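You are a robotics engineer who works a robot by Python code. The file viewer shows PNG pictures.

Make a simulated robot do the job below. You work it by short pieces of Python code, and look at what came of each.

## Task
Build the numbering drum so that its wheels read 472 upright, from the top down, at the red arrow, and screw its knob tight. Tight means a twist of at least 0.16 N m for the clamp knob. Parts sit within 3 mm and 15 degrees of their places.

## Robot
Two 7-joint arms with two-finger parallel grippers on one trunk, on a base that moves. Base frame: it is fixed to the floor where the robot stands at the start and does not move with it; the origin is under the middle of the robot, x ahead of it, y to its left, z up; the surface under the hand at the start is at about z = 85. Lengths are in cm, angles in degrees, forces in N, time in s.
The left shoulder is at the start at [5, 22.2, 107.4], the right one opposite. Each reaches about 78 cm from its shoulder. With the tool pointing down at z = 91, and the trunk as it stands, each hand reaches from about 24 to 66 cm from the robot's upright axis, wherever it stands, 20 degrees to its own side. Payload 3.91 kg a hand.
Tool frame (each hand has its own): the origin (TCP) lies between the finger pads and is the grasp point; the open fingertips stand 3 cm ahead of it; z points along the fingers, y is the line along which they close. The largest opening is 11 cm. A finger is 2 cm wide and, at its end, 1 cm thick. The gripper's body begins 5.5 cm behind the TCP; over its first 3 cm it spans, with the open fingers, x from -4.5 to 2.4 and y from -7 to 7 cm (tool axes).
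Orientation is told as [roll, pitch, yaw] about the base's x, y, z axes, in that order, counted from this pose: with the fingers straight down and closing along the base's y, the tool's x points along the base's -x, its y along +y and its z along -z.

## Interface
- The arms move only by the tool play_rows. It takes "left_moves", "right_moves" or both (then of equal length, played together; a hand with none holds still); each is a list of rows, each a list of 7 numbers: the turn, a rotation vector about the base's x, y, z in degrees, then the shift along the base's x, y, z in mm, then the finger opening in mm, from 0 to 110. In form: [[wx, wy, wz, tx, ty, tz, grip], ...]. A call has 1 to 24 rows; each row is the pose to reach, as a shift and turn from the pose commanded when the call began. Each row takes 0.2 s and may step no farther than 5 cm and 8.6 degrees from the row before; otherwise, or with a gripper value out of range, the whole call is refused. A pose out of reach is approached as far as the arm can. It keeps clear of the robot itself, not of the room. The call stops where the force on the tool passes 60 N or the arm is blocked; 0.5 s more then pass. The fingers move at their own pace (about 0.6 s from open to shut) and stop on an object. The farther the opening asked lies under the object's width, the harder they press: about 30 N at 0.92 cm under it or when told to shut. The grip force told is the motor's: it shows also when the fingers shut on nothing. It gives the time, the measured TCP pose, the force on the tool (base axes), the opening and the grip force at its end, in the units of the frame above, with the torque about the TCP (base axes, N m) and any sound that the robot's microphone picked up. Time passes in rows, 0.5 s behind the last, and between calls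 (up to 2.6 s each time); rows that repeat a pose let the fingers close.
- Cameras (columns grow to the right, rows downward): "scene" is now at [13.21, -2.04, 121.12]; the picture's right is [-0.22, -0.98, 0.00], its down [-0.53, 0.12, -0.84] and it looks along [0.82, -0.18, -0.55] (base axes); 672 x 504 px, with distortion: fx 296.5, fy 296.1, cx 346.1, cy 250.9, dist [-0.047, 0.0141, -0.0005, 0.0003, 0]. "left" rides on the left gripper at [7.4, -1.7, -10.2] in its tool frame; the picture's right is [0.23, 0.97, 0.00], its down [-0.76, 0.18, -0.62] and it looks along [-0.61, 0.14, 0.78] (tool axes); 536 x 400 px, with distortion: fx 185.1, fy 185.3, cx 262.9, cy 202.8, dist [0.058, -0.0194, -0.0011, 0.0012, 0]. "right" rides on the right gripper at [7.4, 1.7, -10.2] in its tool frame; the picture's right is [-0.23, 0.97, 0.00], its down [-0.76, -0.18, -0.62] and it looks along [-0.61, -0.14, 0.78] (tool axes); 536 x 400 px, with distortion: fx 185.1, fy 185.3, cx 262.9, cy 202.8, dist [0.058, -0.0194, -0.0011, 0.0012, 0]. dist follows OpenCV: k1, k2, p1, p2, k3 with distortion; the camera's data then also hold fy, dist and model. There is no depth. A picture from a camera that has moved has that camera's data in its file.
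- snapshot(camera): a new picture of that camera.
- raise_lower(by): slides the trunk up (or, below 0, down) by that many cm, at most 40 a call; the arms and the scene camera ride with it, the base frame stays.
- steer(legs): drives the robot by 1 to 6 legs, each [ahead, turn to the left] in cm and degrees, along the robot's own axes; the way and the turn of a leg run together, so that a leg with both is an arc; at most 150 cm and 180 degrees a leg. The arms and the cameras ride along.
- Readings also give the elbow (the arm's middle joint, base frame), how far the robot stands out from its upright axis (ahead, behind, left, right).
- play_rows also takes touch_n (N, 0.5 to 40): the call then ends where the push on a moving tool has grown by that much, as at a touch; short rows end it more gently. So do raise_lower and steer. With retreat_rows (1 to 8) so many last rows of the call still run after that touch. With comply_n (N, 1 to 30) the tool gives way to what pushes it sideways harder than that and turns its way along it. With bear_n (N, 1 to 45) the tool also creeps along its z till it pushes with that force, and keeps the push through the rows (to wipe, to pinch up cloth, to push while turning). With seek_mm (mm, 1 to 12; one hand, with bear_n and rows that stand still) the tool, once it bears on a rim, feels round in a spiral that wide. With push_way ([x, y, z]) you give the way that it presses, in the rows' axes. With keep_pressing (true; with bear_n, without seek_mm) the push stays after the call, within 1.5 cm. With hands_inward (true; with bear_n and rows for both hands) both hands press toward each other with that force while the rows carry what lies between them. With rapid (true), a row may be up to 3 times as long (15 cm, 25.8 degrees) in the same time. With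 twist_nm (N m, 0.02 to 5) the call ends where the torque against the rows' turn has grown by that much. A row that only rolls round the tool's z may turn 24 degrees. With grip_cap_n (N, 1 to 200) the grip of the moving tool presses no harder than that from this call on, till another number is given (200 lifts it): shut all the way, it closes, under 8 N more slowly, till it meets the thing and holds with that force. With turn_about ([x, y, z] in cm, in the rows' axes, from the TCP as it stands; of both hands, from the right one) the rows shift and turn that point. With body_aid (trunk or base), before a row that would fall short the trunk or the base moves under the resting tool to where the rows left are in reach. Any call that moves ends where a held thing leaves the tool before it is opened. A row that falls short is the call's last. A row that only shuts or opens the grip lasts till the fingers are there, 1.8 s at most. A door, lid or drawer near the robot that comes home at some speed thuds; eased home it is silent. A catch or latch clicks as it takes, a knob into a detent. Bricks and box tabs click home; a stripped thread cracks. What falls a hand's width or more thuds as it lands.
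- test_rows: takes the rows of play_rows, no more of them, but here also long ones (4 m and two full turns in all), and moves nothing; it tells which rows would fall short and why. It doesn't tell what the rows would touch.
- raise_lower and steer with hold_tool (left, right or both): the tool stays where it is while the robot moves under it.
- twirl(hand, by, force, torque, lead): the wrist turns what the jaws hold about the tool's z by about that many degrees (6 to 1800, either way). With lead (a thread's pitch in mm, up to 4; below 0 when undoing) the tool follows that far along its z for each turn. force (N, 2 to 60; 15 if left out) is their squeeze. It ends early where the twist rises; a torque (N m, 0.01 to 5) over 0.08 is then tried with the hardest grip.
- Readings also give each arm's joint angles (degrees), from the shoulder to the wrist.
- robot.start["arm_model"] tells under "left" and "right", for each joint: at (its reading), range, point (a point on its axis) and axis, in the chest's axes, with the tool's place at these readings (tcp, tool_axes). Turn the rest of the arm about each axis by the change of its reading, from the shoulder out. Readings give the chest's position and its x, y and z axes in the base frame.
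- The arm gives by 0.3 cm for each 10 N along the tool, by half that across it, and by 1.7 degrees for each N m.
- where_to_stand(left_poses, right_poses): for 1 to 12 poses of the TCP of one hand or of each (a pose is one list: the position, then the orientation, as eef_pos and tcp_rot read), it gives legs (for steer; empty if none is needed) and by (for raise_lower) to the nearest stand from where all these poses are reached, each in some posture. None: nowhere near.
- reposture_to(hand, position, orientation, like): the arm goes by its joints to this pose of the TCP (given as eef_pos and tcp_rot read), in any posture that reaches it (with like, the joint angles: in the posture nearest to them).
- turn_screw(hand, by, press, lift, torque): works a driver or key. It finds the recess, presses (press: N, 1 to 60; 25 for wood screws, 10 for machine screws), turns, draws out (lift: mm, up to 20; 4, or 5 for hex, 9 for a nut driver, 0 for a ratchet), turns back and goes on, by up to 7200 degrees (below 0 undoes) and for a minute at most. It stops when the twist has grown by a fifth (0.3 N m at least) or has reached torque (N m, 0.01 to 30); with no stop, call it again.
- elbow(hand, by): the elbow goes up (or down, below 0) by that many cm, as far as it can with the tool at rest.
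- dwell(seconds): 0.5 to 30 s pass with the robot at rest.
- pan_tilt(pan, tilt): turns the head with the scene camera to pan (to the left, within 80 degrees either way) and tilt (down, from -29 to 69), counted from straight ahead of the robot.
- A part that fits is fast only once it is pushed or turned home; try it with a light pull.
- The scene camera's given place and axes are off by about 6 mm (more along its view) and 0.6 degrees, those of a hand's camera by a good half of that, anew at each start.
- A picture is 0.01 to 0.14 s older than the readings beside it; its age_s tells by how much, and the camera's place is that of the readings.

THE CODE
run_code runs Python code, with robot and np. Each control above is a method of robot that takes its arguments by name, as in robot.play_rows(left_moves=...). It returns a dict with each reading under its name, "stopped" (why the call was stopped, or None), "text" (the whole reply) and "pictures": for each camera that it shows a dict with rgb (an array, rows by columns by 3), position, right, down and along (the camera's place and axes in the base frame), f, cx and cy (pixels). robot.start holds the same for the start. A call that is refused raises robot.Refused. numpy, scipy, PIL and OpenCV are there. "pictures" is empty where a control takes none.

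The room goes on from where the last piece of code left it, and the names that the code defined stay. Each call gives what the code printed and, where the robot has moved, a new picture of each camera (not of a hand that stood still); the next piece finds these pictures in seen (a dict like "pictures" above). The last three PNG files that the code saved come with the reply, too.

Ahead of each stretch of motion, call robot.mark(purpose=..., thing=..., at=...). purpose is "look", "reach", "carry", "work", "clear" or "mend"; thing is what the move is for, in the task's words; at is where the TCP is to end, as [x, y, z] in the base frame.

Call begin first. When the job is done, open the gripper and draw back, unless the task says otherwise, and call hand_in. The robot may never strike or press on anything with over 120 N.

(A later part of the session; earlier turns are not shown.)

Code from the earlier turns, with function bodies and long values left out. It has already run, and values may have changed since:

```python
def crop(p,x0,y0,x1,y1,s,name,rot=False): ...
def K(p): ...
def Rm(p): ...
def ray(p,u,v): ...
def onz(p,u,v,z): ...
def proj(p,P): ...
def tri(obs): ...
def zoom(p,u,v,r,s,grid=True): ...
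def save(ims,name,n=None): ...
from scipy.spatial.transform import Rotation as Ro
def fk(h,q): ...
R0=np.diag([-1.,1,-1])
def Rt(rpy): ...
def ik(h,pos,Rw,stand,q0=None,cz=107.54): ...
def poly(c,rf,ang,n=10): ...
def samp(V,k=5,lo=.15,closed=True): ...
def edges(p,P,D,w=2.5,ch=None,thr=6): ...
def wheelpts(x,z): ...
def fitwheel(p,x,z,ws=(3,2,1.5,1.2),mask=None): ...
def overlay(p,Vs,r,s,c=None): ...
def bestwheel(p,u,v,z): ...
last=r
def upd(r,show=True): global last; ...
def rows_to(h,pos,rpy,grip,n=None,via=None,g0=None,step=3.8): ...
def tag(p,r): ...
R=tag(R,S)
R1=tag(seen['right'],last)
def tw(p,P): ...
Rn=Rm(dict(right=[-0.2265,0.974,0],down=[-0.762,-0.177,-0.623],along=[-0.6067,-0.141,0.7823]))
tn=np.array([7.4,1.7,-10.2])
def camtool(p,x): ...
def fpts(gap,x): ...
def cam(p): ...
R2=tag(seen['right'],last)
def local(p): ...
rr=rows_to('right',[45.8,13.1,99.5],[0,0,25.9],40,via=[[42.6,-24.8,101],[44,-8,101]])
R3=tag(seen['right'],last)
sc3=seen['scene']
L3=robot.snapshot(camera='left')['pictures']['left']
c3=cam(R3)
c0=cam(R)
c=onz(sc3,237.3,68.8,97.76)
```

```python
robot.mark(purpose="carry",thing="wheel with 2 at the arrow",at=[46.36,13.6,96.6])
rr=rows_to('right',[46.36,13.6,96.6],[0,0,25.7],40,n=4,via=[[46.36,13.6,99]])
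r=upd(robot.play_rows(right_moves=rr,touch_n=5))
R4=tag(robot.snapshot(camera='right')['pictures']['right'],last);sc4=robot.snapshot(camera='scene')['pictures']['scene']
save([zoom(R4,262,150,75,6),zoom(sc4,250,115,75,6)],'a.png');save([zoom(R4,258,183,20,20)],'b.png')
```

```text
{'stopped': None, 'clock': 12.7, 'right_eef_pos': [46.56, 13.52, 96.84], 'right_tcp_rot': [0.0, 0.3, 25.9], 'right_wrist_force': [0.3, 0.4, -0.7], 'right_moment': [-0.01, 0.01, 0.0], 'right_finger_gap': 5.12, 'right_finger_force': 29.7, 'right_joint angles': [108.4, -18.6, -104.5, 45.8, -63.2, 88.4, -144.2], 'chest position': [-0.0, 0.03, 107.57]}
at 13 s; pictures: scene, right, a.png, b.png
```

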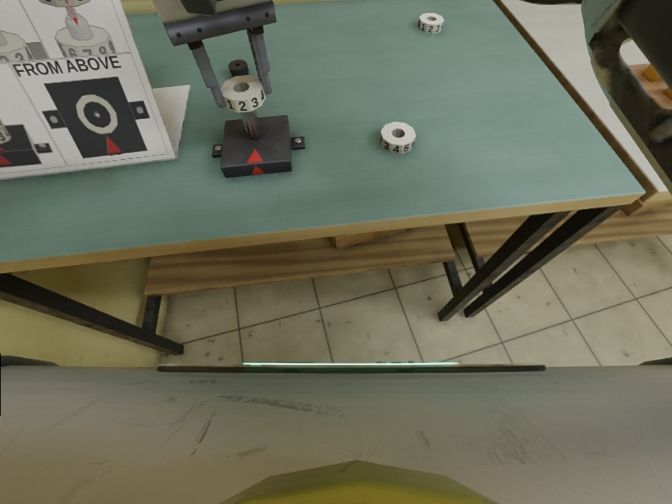

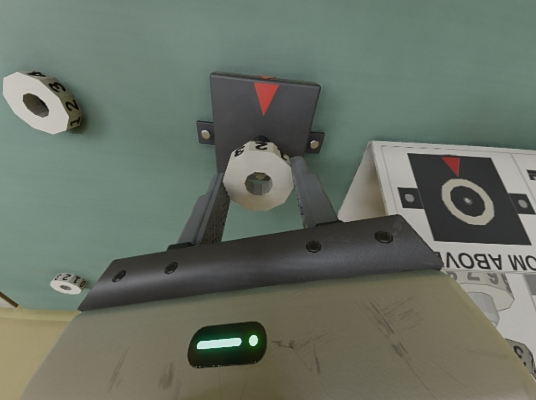

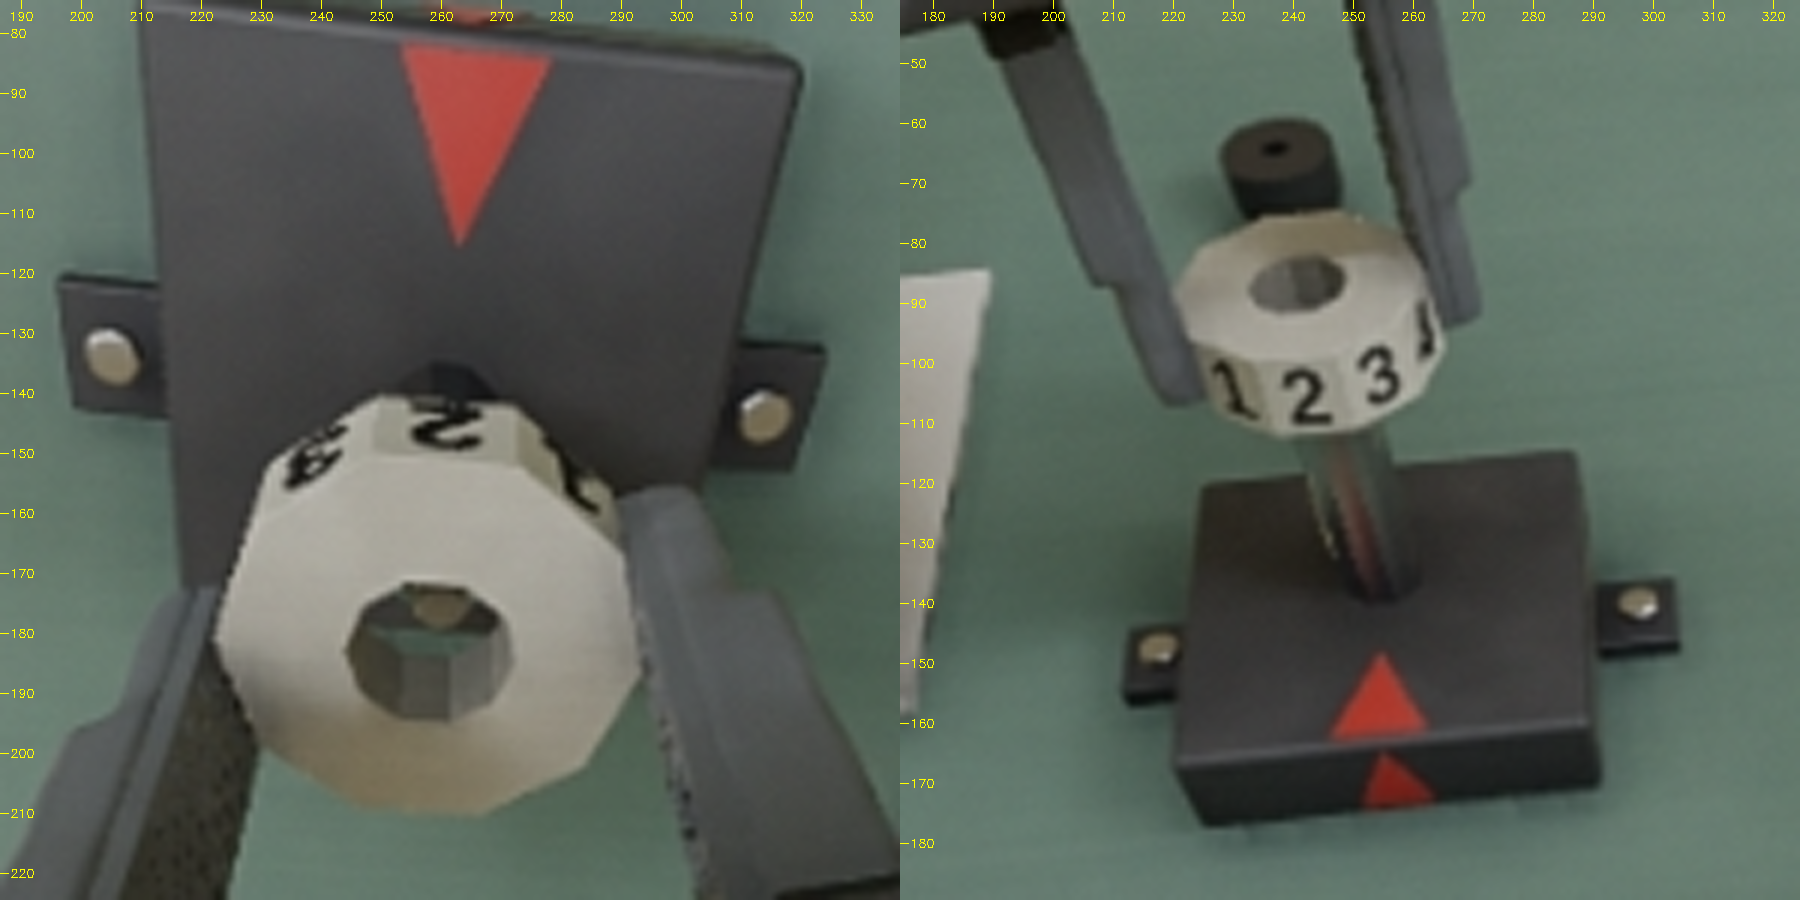

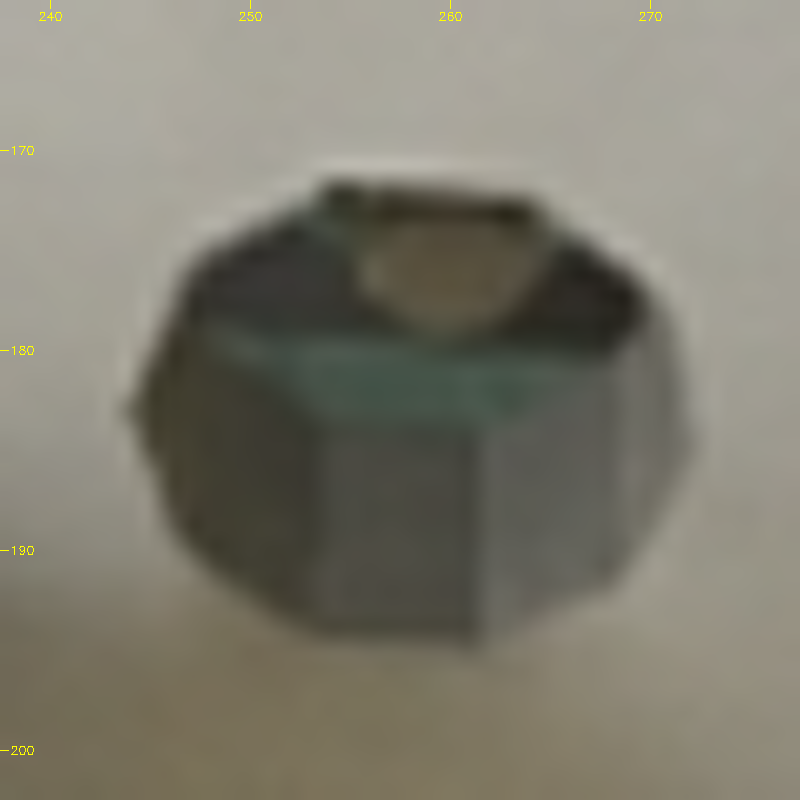

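```python
c4=cam(R4)
print('wheel top',tw(R4,[0.06,0.01,1.65]),'bottom',tw(R4,[.06,.01,3.35]))
for z in (93.5,93.7,93.9,94.1): print(z,onz(c4,259.9,176,z))
for z in (85.6,85.8): 
    a,b=onz(c4,205.2,133.8,z),onz(c4,314,143.9,z);print(z,a,b,(a+b)/2,np.degrees(np.arctan2(a[0]-b[0],b[1]-a[1])))
for z in (87,87.2): print(onz(c4,263,116,z),onz(c4,261.2,135,z))
# given camera pose vs reading
for p in (R,R1,R2,R3,R4):
    Rg=Rm(p).T@Rn
    print(p['position']-Rg@tn,p['tp'],Ro.from_matrix(Rg@R0).as_euler('xyz',degrees=True),Ro.from_matrix(p['tR']@R0).as_euler('xyz',degrees=True))
```

```text
wheel top [46.49 13.5  95.19] bottom [46.49 13.5  93.49]
93.5 [46.76 13.67 93.5 ]
93.7 [46.65 13.65 93.7 ]
93.9 [46.53 13.63 93.9 ]
94.1 [46.42 13.6  94.1 ]
85.6 [47.31  7.39 85.6 ] [45.7  19.82 85.6 ] [46.51 13.6  85.6 ] 7.380219237682605
85.8 [47.23  7.43 85.8 ] [45.64 19.74 85.8 ] [46.44 13.59 85.8 ] 7.380219237682609
[43.74 13.26 87.  ] [45.57 13.48 87.  ]
[43.69 13.25 87.2 ] [45.51 13.47 87.2 ]
[ 39.55 -24.35 119.85] [ 39.67 -24.56 119.79] [-0.05 -0.12 -0.16] [ 0.   0.  -0.2]
[ 42.26 -24.64  94.5 ] [ 42.41 -24.77  94.5 ] [ 0.16 -0.07 -1.94] [ 0.1 -0.2 -1.9]
[ 42.53 -24.6   88.53] [ 42.6  -24.77  88.36] [ 0.01  0.29 -2.64] [-0.1  0.3 -2.5]
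[45.61 13.34 99.46] [45.68 12.99 99.41] [ 0.01 -0.34 25.89] [-0.1 -0.3 26. ]
[46.5  13.69 96.77] [46.56 13.52 96.84] [ 0.03  0.1  25.94] [ 0.   0.3 25.9]
at 13 s; pictures: none, as the robot has not moved
```

```python
rr=[[0,0,-0.3,0,0.8,-z,40] for z in (3,7,11,15,20,25,30,35,40,45,50,55,59,62,64,66,68)]
t=robot.test_rows(right_moves=rr)['text'];print(t)
if 'every row' in t:
    robot.mark(purpose="carry",thing="wheel with 2 at the arrow",at=[46.5,13.6,90.35])
    r=upd(robot.play_rows(right_moves=rr,touch_n=7));print(r['text'])
    R5=tag(robot.snapshot(camera='right')['pictures']['right'],last);sc5=robot.snapshot(camera='scene')['pictures']['scene']
    save([zoom(R5,262,150,75,6),zoom(sc5,250,115,75,6)],'a.png')
```

```text
every row is in reach
{'stopped': "stopped in row 16 (right hand): the force on the tool changed by as much as was asked; the commanded pose now lies on the row's line, as far along as the tool got", 'clock': 16.3, 'right_eef_pos': [46.48, 13.66, 90.89], 'right_tcp_rot': [0.0, 0.2, 25.4], 'right_wrist_force': [0.3, -0.4, 0.4], 'right_moment': [-0.03, 0.04, 0.0], 'right_finger_gap': 5.12, 'right_finger_force': 29.5, 'right_joint angles': [103.4, -18.4, -109.2, 48.9, -64.7, 81.6, -142.1], 'chest position': [-0.01, 0.03, 107.57]}
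clock: 16.3
left_eef_pos: [28.87, 32.41, 116.0]
left_tcp_rot: [0.0, -0.1, 18.5]
left_wrist_force: [0.6, -0.4, 0.9]
left_moment: [0.0, -0.02, -0.03]
left_finger_gap: 11.01
left_finger_force: 0.0
left_joint angles: [169.4, 63.9, -127.7, 107.5, -49.4, 115.3, -119.7]
left_elbow: [8.83, 47.99, 121.21]
right_eef_pos: [46.48, 13.66, 90.89]
right_tcp_rot: [0.0, 0.2, 25.4]
right_wrist_force: [0.3, -0.4, 0.4]
right_moment: [-0.03, 0.04, 0.0]
right_finger_gap: 5.12
right_finger_force: 29.5
right_joint angles: [103.4, -18.4, -109.2, 48.9, -64.7, 81.6, -142.1]
right_elbow: [31.94, -10.86, 113.41]
right joints allow a turn about the tool's z of: [320.0, -30.0]
trunk travel left (down, up): [-31.7, 16.6]
robot x, y, heading: [0.19, -0.26, 0.0]
stands out: [51.2, 29.3, 55.3, 29.3]
chest position: [-0.01, 0.03, 107.57]
chest axes: [[1.0, 0.0, 0.0001], [0.0, 1.0, 0.0], [-0.0001, 0.0, 1.0]]
head pan, tilt: [-0.1, 62.0]
stopped in row 16 (right hand): the force on the tool changed by as much as was asked; the commanded pose now lies on the row's line, as far along as the tool got
at 16 s; pictures: scene, right, a.png
```

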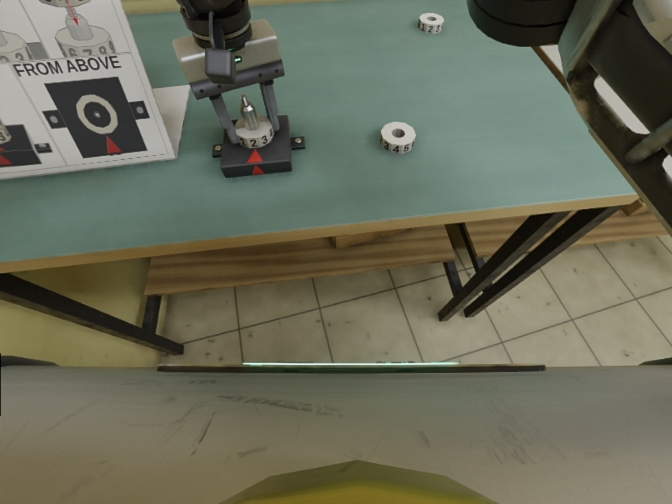

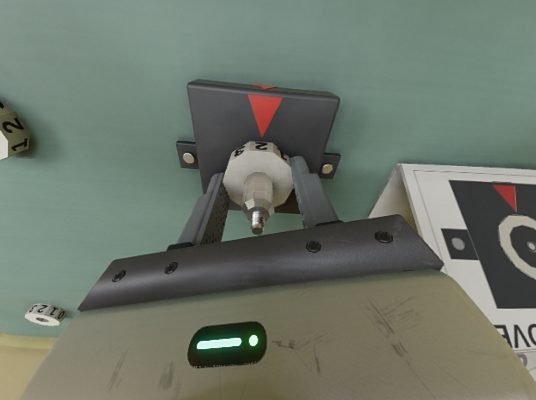

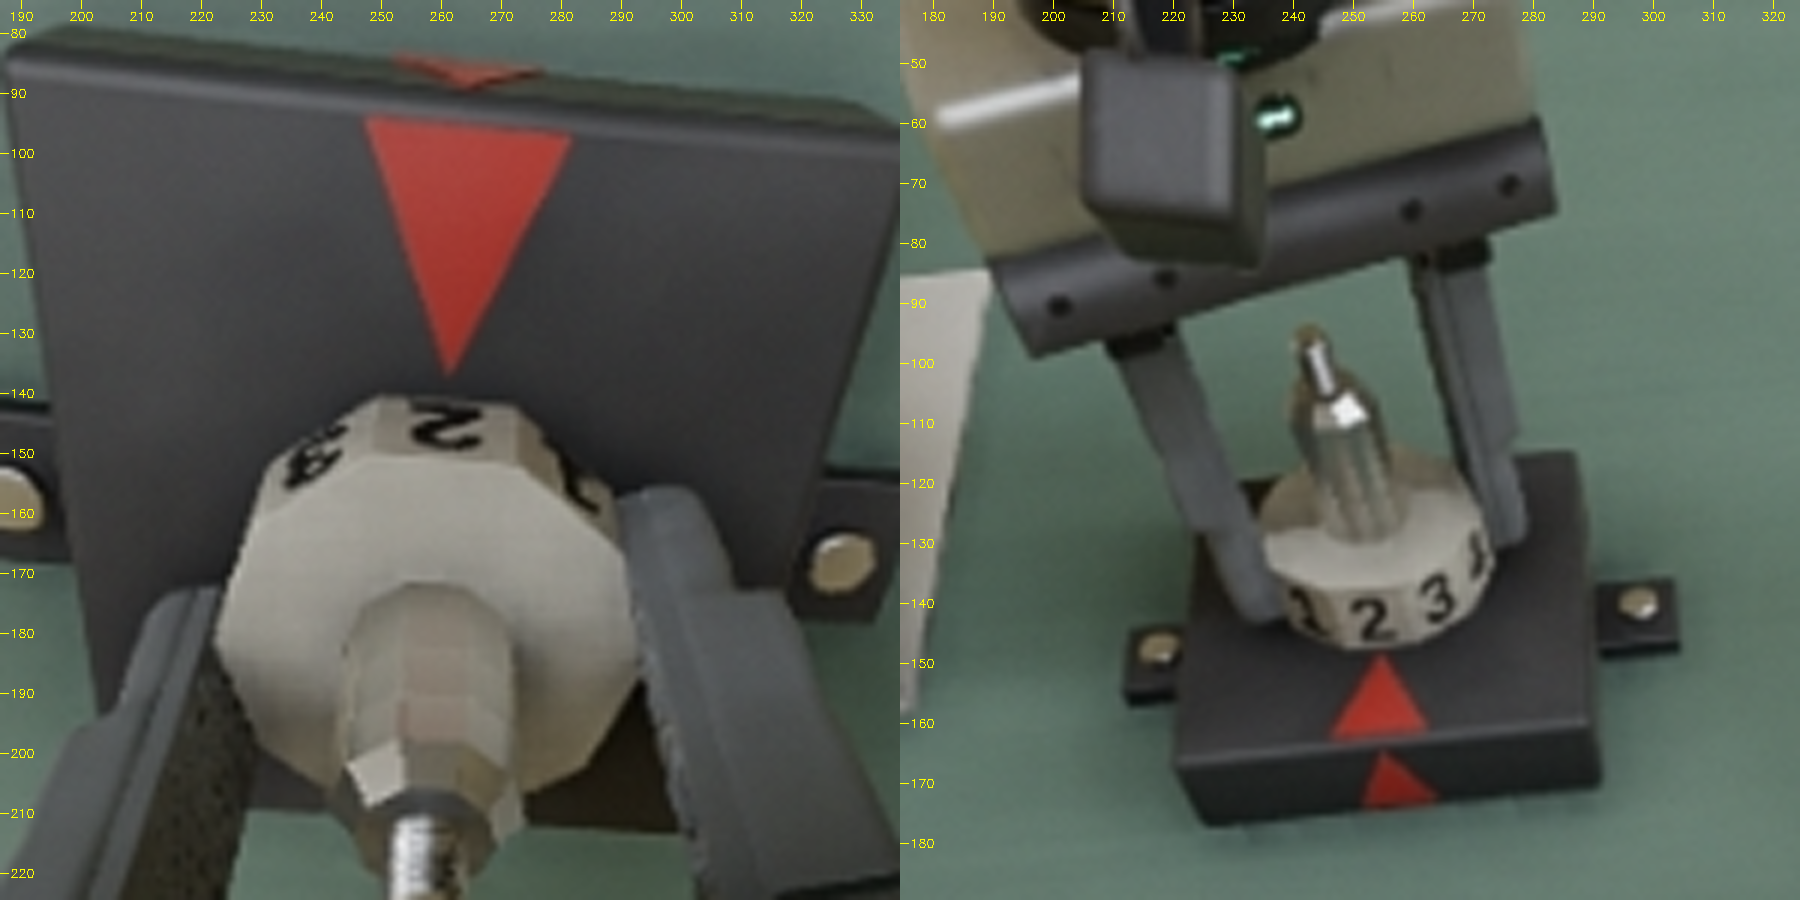

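```python
c5=cam(R5)
for z in (87,87.2,87.4,87.6):
    print(z,[np.round(np.linalg.norm(onz(c,*a,z)-onz(c,*b,z)),3) for c,a,b in [(c3,(220,80.6),(316.3,91.2)),(c5,(187.3,82.3),(340.3,96.6))]],onz(c3,266,117.6,z),onz(c4,263,116,z),onz(c5,261.2,138,z), onz(c3,260,173.6,z),onz(c4,259.5,179.8,z),onz(c5,258,211.3,z))
for y in (9,45,-27):
    print(y,ik('right',[47.8,-8.3,88.3],Rt([0,0,y]),(0,0,0),last['right_joint angles']),ik('right',[46.5,13.6,92.3],Rt([0,0,y-91]),(0,0,0),last['right_joint angles']))
save([zoom(R5,262,160,90,7)],'a.png')
```

```text
87 [np.float64(9.884), np.float64(9.854)] [43.66 13.27 87.  ] [43.74 13.26 87.  ] [43.79 13.31 87.  ] [50.8  14.12 87.  ] [50.98 14.45 87.  ] [51.   14.49 87.  ]
87.2 [np.float64(9.797), np.float64(9.714)] [43.61 13.26 87.2 ] [43.69 13.25 87.2 ] [43.72 13.3  87.2 ] [50.68 14.1  87.2 ] [50.86 14.43 87.2 ] [50.83 14.46 87.2 ]
87.4 [np.float64(9.709), np.float64(9.574)] [43.56 13.24 87.4 ] [43.64 13.24 87.4 ] [43.65 13.28 87.4 ] [50.57 14.08 87.4 ] [50.74 14.4  87.4 ] [50.66 14.43 87.4 ]
87.6 [np.float64(9.621), np.float64(9.434)] [43.51 13.23 87.6 ] [43.6  13.23 87.6 ] [43.59 13.27 87.6 ] [50.46 14.06 87.6 ] [50.62 14.38 87.6 ] [50.49 14.4  87.6 ]
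9 (array([ 109.,   20., -118.,   88.,  -70.,   71., -130.]), np.float64(0.0), array([ 32., -31., 116.])) (array([ 96., -17., -92.,  49., -83.,  91., -32.]), np.float64(0.0), array([ 33., -12., 110.]))
45 (array([  92.,   25.,  -93.,   88.,  -88.,   88., -162.]), np.float64(0.0), array([ 33., -33., 108.])) (array([ 96., -17., -92.,  49., -83.,  91., -68.]), np.float64(0.0), array([ 33., -12., 110.]))
-27 (array([ 113.,   18., -124.,   88.,  -65.,   67.,  -96.]), np.float64(0.0), array([ 32., -30., 118.])) (array([ 96., -17., -92.,  49., -83.,  91.,   4.]), np.float64(0.0), array([ 33., -12., 110.]))
at 16 s; pictures: a.png
```

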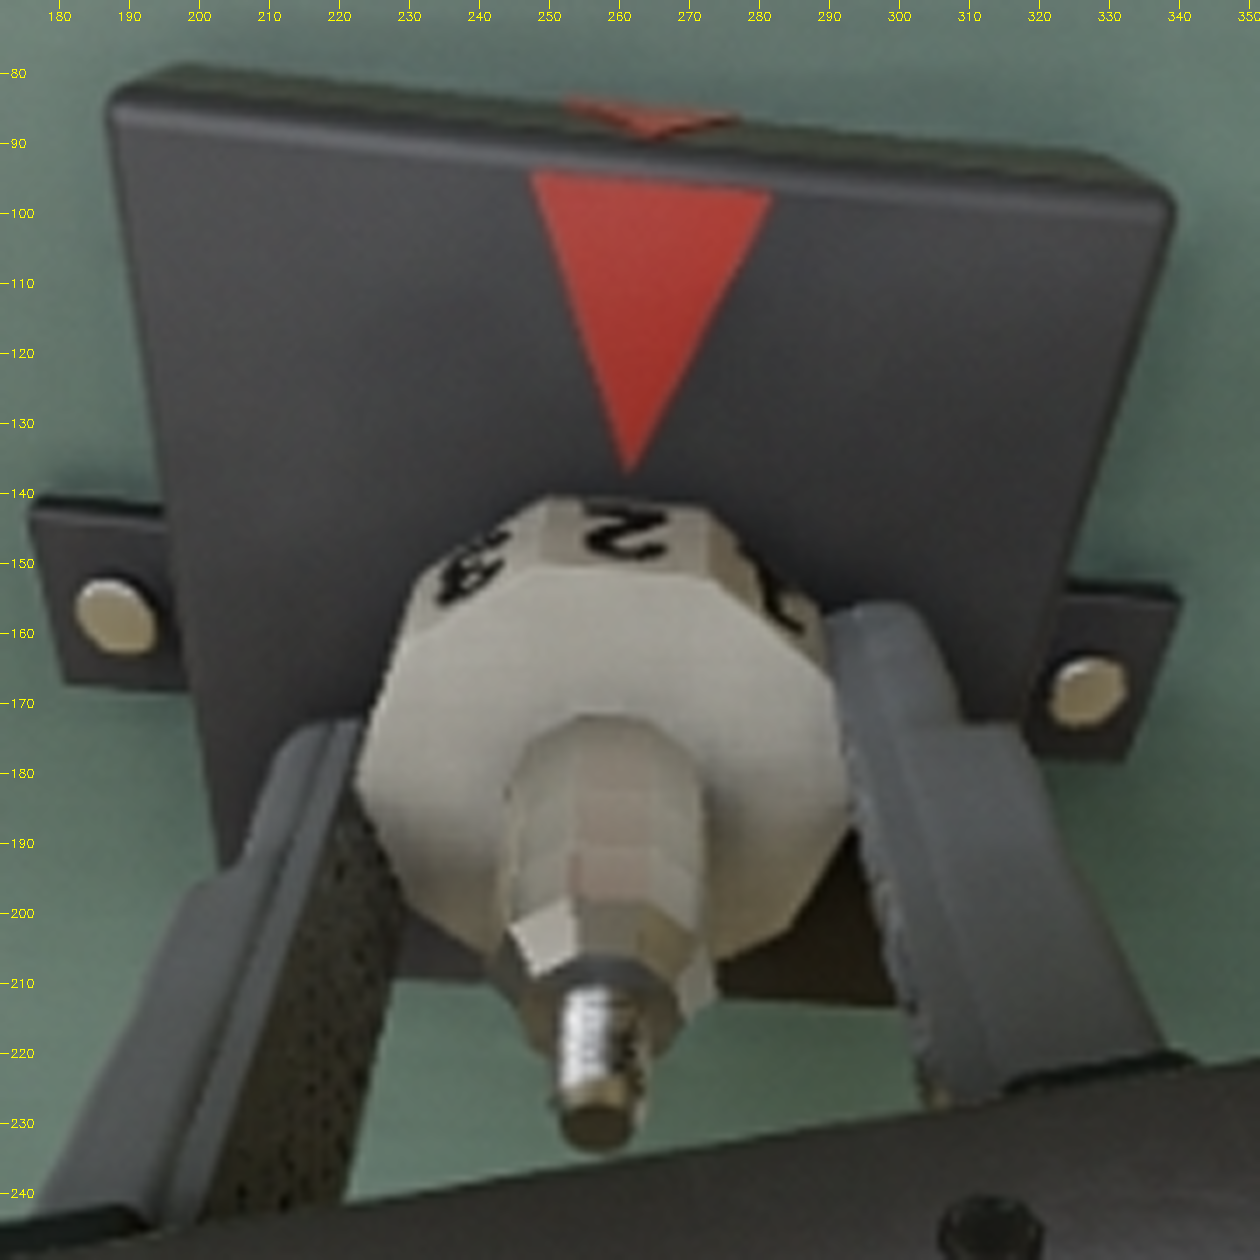

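```python
rel=[[0,0,0,0,0,-2.5,40],[0,0,0,0,0,-2.5,40],[0,0,0,0,0,-2.5,72]]
rr=rows_to('right',[47.8,-8.2,93],[0,0,8.6],72,via=[[46.48,13.66,101],[46.48,13.66,104],[47.8,-8.2,101]]);print(np.round(rr))
t=robot.test_rows(right_moves=rel+rr)['text'];print(t)
ok=all(abs(a[4])<15 or a[5]>70 or a[4]<-90 for a in rr);print(ok)
if 'every row' in t and ok:
    robot.mark(purpose="clear",thing="wheel with 2 at the arrow",at=[46.5,13.65,90.65])
    r=upd(robot.play_rows(right_moves=rel))
    rr=rows_to('right',[47.8,-8.2,93],[0,0,8.6],72,via=[[46.48,13.66,101],[46.48,13.66,104],[47.8,-8.2,101]])
    robot.mark(purpose="reach",thing="wheel for the digit 7",at=[47.8,-8.2,93])
    r=upd(robot.play_rows(right_moves=rr))
```

```text
[[   0.   -0.   -1.    0.   -0.   13.   72.]
 [   0.   -0.   -2.    0.   -1.   33.   72.]
 [   0.   -0.   -3.    0.   -5.   60.   72.]
 [   0.   -0.   -5.    1.  -21.   86.   72.]
 [   0.   -0.   -7.    3.  -53.  100.   72.]
 [   0.   -0.   -8.    5.  -89.  100.   72.]
 [   0.   -0.  -10.    8. -125.   94.   72.]
 [   0.   -0.  -12.   10. -158.   83.   72.]
 [   0.   -0.  -14.   11. -186.   69.   72.]
 [   0.   -0.  -15.   12. -206.   51.   72.]
 [   0.   -0.  -16.   13. -217.   34.   72.]
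 [   0.   -0.  -17.   13. -219.   21.   72.]]
every row is in reach
True
{'stopped': None, 'clock': 17.2, 'right_eef_pos': [46.49, 13.57, 90.45], 'right_tcp_rot': [0.0, 0.2, 25.3], 'right_wrist_force': [-0.7, -0.5, 0.0], 'right_moment': [-0.02, 0.02, 0.01], 'right_finger_gap': 7.22, 'right_finger_force': 0.0, 'right_joint angles': [103.1, -18.4, -109.4, 49.0, -64.9, 81.3, -142.0], 'chest position': [-0.01, 0.03, 107.57]}
{'stopped': None, 'clock': 20.0, 'right_eef_pos': [47.55, -8.01, 93.14], 'right_tcp_rot': [0.4, -0.1, 8.7], 'right_wrist_force': [-0.9, -0.5, 1.2], 'right_moment': [0.01, -0.02, -0.01], 'right_finger_gap': 7.22, 'right_finger_force': 0.1, 'right_joint angles': [112.1, 21.8, -112.8, 87.3, -68.2, 77.4, -129.7], 'chest position': [-0.0, 0.03, 107.55]}
at 20 s; pictures: scene, right
```

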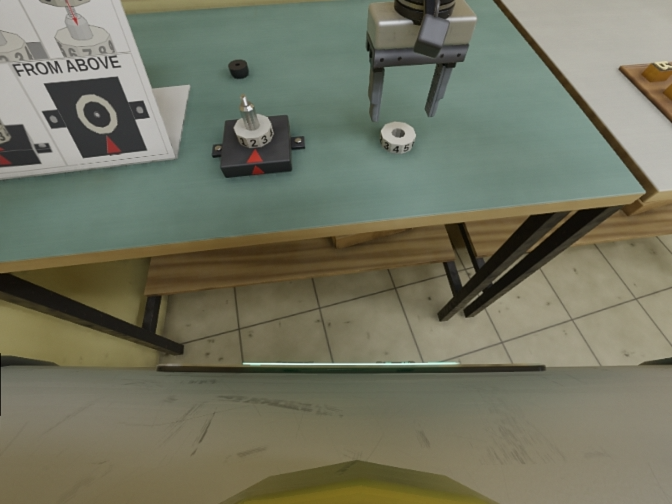

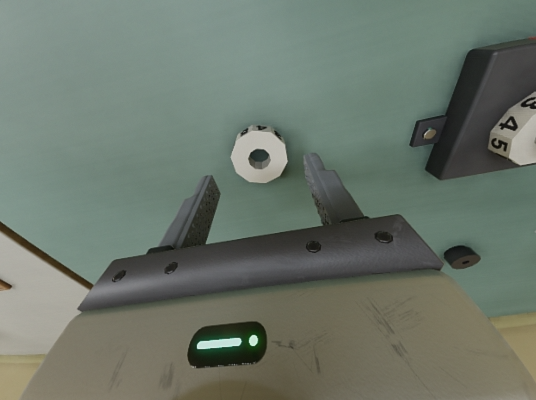

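```python
R6=tag(seen['right'],last)
x,e,k=bestwheel(cam(R6),259.5,159,86.7);print(x,e,k)
if e<.35 and np.hypot(x[0]-47.75,x[1]+8.15)<.4:
    yaw=(x[2]-162+9)%36-9
    robot.mark(purpose="reach",thing="wheel for the digit 7",at=[x[0],x[1],88.3])
    rr=rows_to('right',[x[0],x[1],88.3],[0,0,yaw],66,n=4,g0=72)
    rr+=[rr[-1][:6]+[66],rr[-1][:6]+[40]]
    r=upd(robot.play_rows(right_moves=rr))
    R7=tag(robot.snapshot(camera='right')['pictures']['right'],last);print(bestwheel(local(R7),258,183,-1.65))
    rr=rows_to('right',[46.4,13.6,98.8],[0,0,-82.5],40,via=[[x[0],x[1],100],[47,2,100.5]]);print(np.round(rr))
    print(robot.test_rows(right_moves=rr)['text'])
```

```text
[ 47.74  -8.   170.26   2.62   1.03] 0.16696186233210583 79
{'stopped': None, 'clock': 21.6, 'right_eef_pos': [47.89, -7.83, 88.16], 'right_tcp_rot': [-0.2, 0.1, 8.1], 'right_wrist_force': [0.0, 0.4, -0.1], 'right_moment': [0.01, 0.0, 0.01], 'right_finger_gap': 5.11, 'right_finger_force': 30.3, 'right_joint angles': [107.2, 20.5, -114.9, 86.8, -72.2, 73.2, -128.0], 'chest position': [-0.0, 0.03, 107.55]}
(array([ -0.05,  -0.03, 161.18,   2.61,   1.03]), np.float64(0.24260365186950164), np.int64(78))
[[  0.  -0.  -2.  -0.   0.   8.  40.]
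 [  0.  -0.  -6.  -0.   1.  19.  40.]
 [  0.  -0. -11.  -1.   3.  34.  40.]
 [  0.  -0. -17.  -1.   8.  52.  40.]
 [  0.  -0. -23.  -2.  17.  70.  40.]
 [  0.  -0. -30.  -3.  32.  86.  40.]
 [  0.  -0. -38.  -5.  51.  99.  40.]
 [  0.  -0. -45.  -6.  73. 107.  40.]
 [  0.  -0. -53.  -8.  97. 112.  40.]
 [  0.  -0. -60. -10. 120. 113.  40.]
 [  0.  -0. -67. -11. 142. 113.  40.]
 [  0.  -0. -74. -12. 162. 112.  40.]
 [  0.  -0. -80. -13. 180. 111.  40.]
 [  0.  -0. -84. -14. 195. 109.  40.]
 [  0.  -0. -88. -15. 207. 107.  40.]
 [  0.  -0. -91. -15. 214. 106.  40.]]
every row is in reach
at 22 s; pictures: scene, right
```

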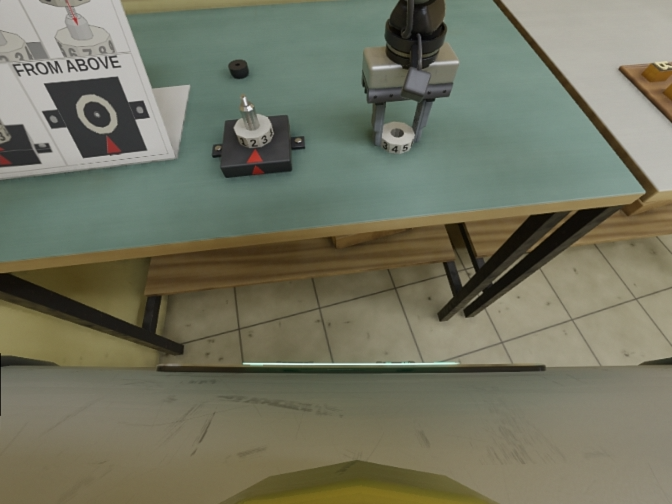

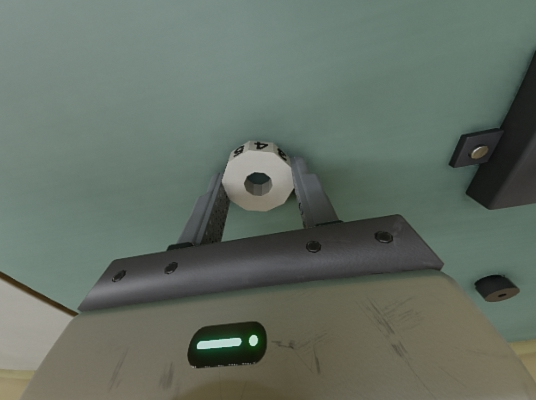

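```python
p=last['right_eef_pos']
rr=rows_to('right',[46.5,13.47,98.6],[0,0,-82.3],40,via=[[p[0],p[1],100],[47,2,100.5]])
robot.mark(purpose="carry",thing="wheel with 7 at the arrow",at=[46.5,13.47,98.6])
r=upd(robot.play_rows(right_moves=rr))
R8=tag(robot.snapshot(camera='right')['pictures']['right'],last);sc8=robot.snapshot(camera='scene')['pictures']['scene']
save([zoom(R8,262,135,75,8),zoom(sc8,250,115,75,8)],'a.png')
```

```text
{'stopped': None, 'clock': 25.2, 'right_eef_pos': [46.52, 13.32, 98.7], 'right_tcp_rot': [-0.3, 0.1, -82.1], 'right_wrist_force': [0.3, 0.2, 0.0], 'right_moment': [0.0, -0.02, -0.04], 'right_finger_gap': 5.13, 'right_finger_force': 29.6, 'right_joint angles': [115.4, -20.1, -114.4, 44.7, -49.6, 86.0, -39.9], 'chest position': [-0.0, 0.03, 107.59]}
at 25 s; pictures: scene, right
```

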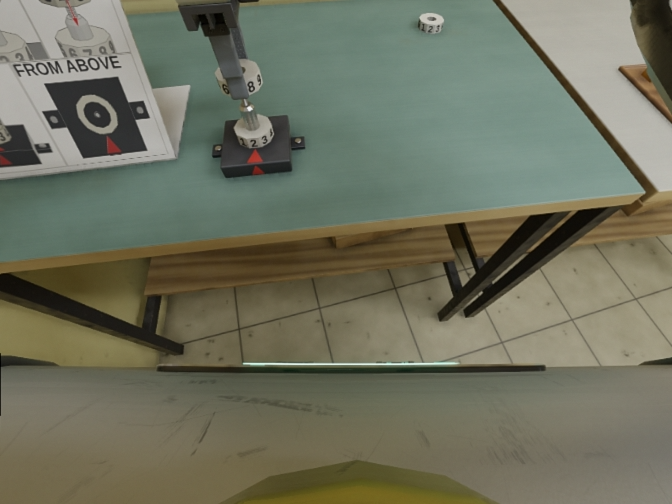

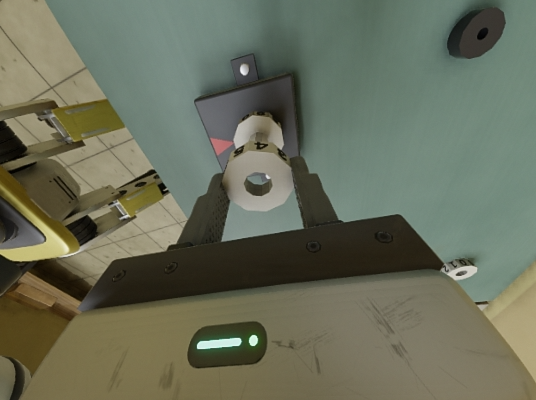

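```python
c8=cam(R8)
xl=bestwheel(local(R8),258,183,-1.45);print(xl)
print('wheel',tw(R8,[-xl[0][0],xl[0][1],2.3]))
for z in (88.7,88.9,89.1):
    x,e,k=fitwheel(c8,[46.5,13.6,187.4,2.57,1.0],z,mask=lambda P:proj(c8,P)[:,1]<140);print(z,x,e,k)
x=fitwheel(c8,[46.5,13.6,187.4,2.57,1.0],88.9,mask=lambda P:proj(c8,P)[:,1]<140)[0]
print(onz(c8,244.3,69,85.6))
save([overlay(c8,[poly([x[0],x[1],88.9],x[3],x[2]),poly([x[0],x[1],88.9],x[4],x[2])],75,6),zoom(sc8,250,115,75,6)],'a.png')
crop(R8,0,60,200,320,5,'b.png')
```

```text
(array([ -0.15,   0.01, 161.75,   2.55,   1.02]), np.float64(0.17047293861738289), np.int64(75))
wheel [46.5  13.48 96.4 ]
88.7 [ 46.35  13.49 186.36   2.64   1.06] 0.24903246991036998 35
88.9 [ 46.36  13.56 186.44   2.61   1.04] 0.24795202284475845 35
89.1 [ 46.37  13.64 186.42   2.58   1.03] 0.25765339684941396 35
[45.54 19.71 85.6 ]
at 25 s; pictures: a.png, b.png
```

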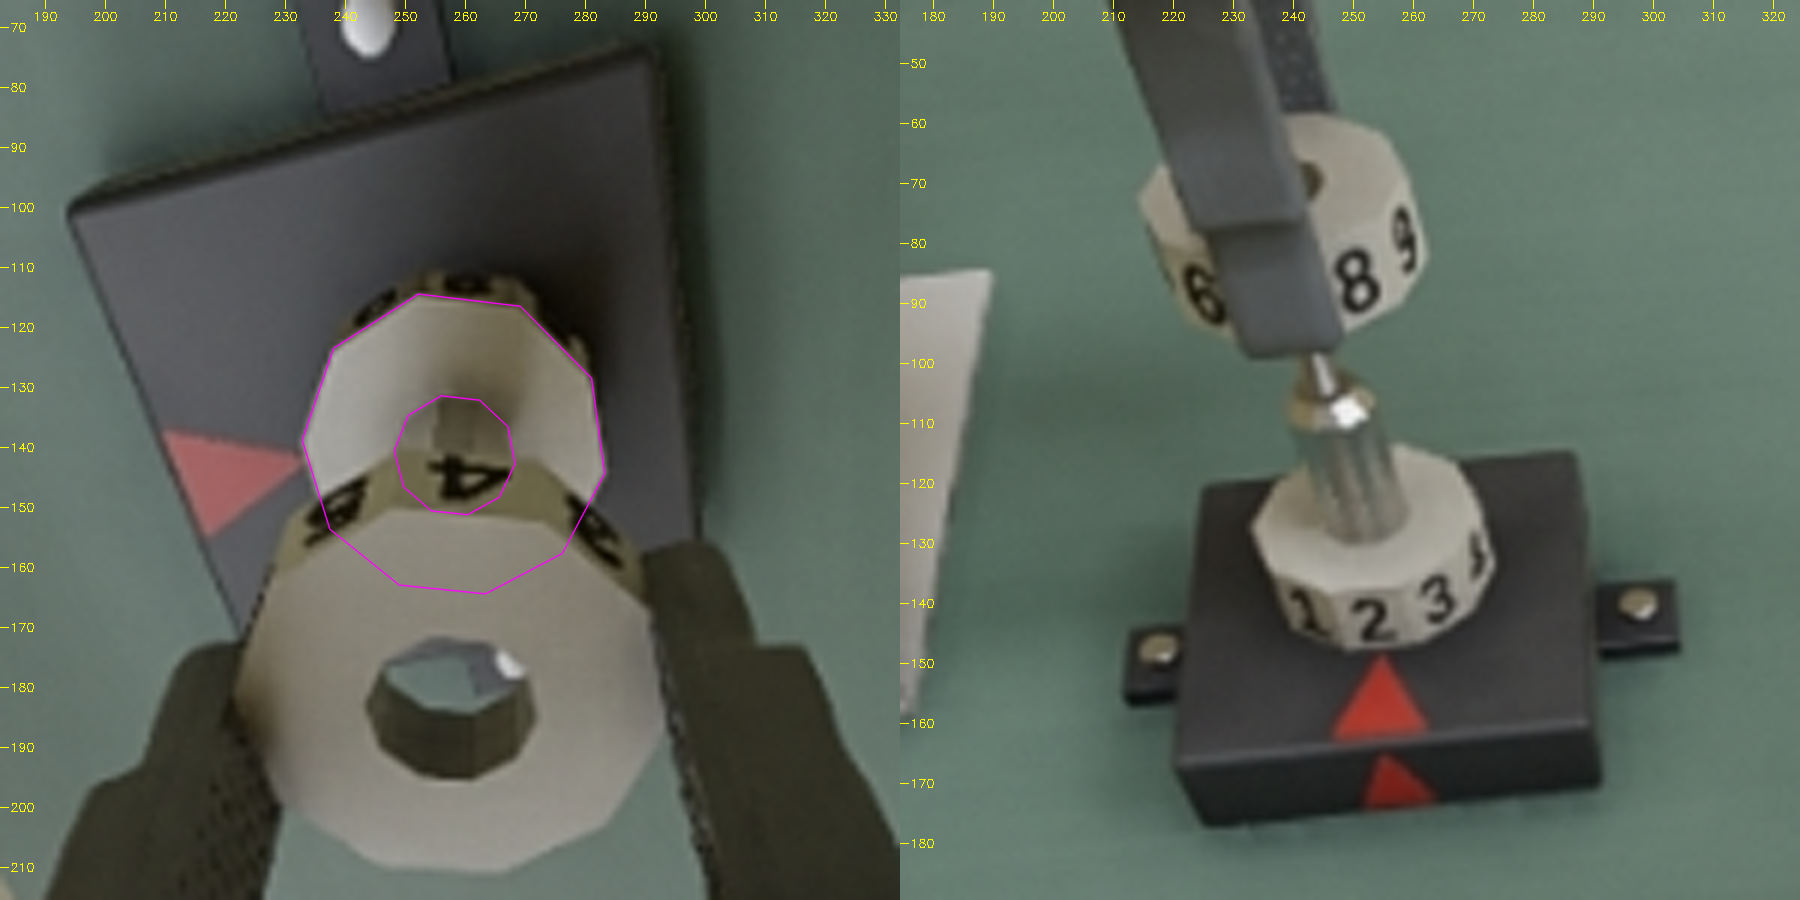

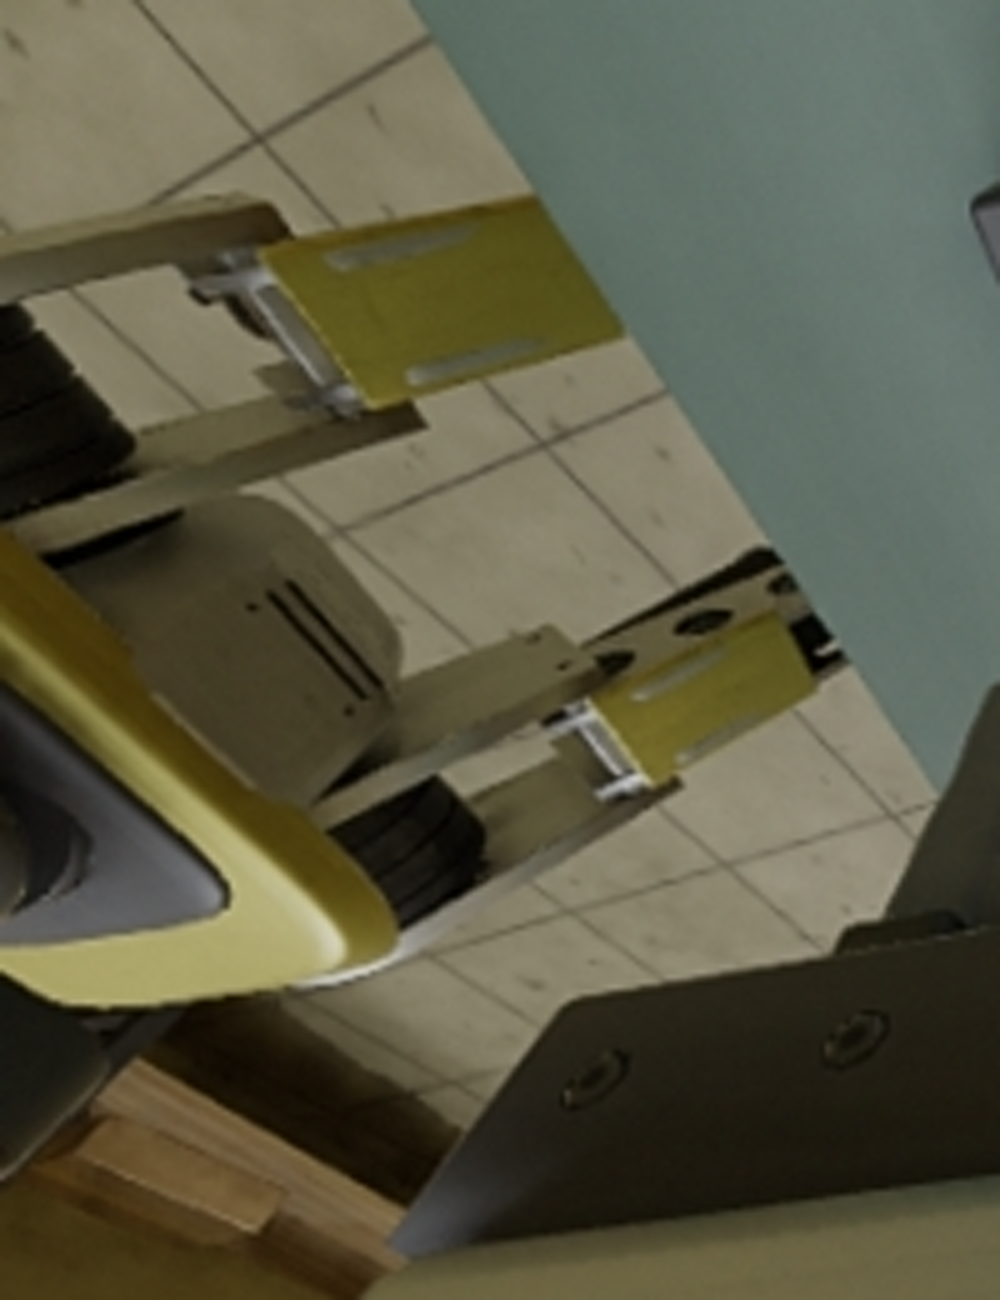

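```python
rr=[[0,0,-0.4,-1.1,1.1,-z,40] for z in (4,9,14,19,24,28,32,36,41,46,51,56,60,63,65,67,69,71)]
t=robot.test_rows(right_moves=rr)['text'];print(t)
if 'every row' in t:
    robot.mark(purpose="carry",thing="wheel with 7 at the arrow",at=[46.4,13.43,92])
    r=upd(robot.play_rows(right_moves=rr,touch_n=7))
    R9=tag(robot.snapshot(camera='right')['pictures']['right'],last);sc9=robot.snapshot(camera='scene')['pictures']['scene']
    save([zoom(R9,262,165,75,6),zoom(sc9,250,115,75,6)],'a.png')
```

```text
every row is in reach
{'stopped': "stopped in row 17 (right hand): the force on the tool changed by as much as was asked; the commanded pose now lies on the row's line, as far along as the tool got", 'clock': 29.0, 'right_eef_pos': [46.4, 13.45, 92.51], 'right_tcp_rot': [-0.1, 0.1, -82.5], 'right_wrist_force': [1.1, 3.1, 0.6], 'right_moment': [0.0, 0.0, 0.0], 'right_finger_gap': 5.13, 'right_finger_force': 30.5, 'right_joint angles': [109.9, -19.5, -117.2, 49.6, -52.9, 78.6, -36.8], 'chest position': [-0.0, 0.05, 107.58]}
at 29 s; pictures: scene, right, a.png
```

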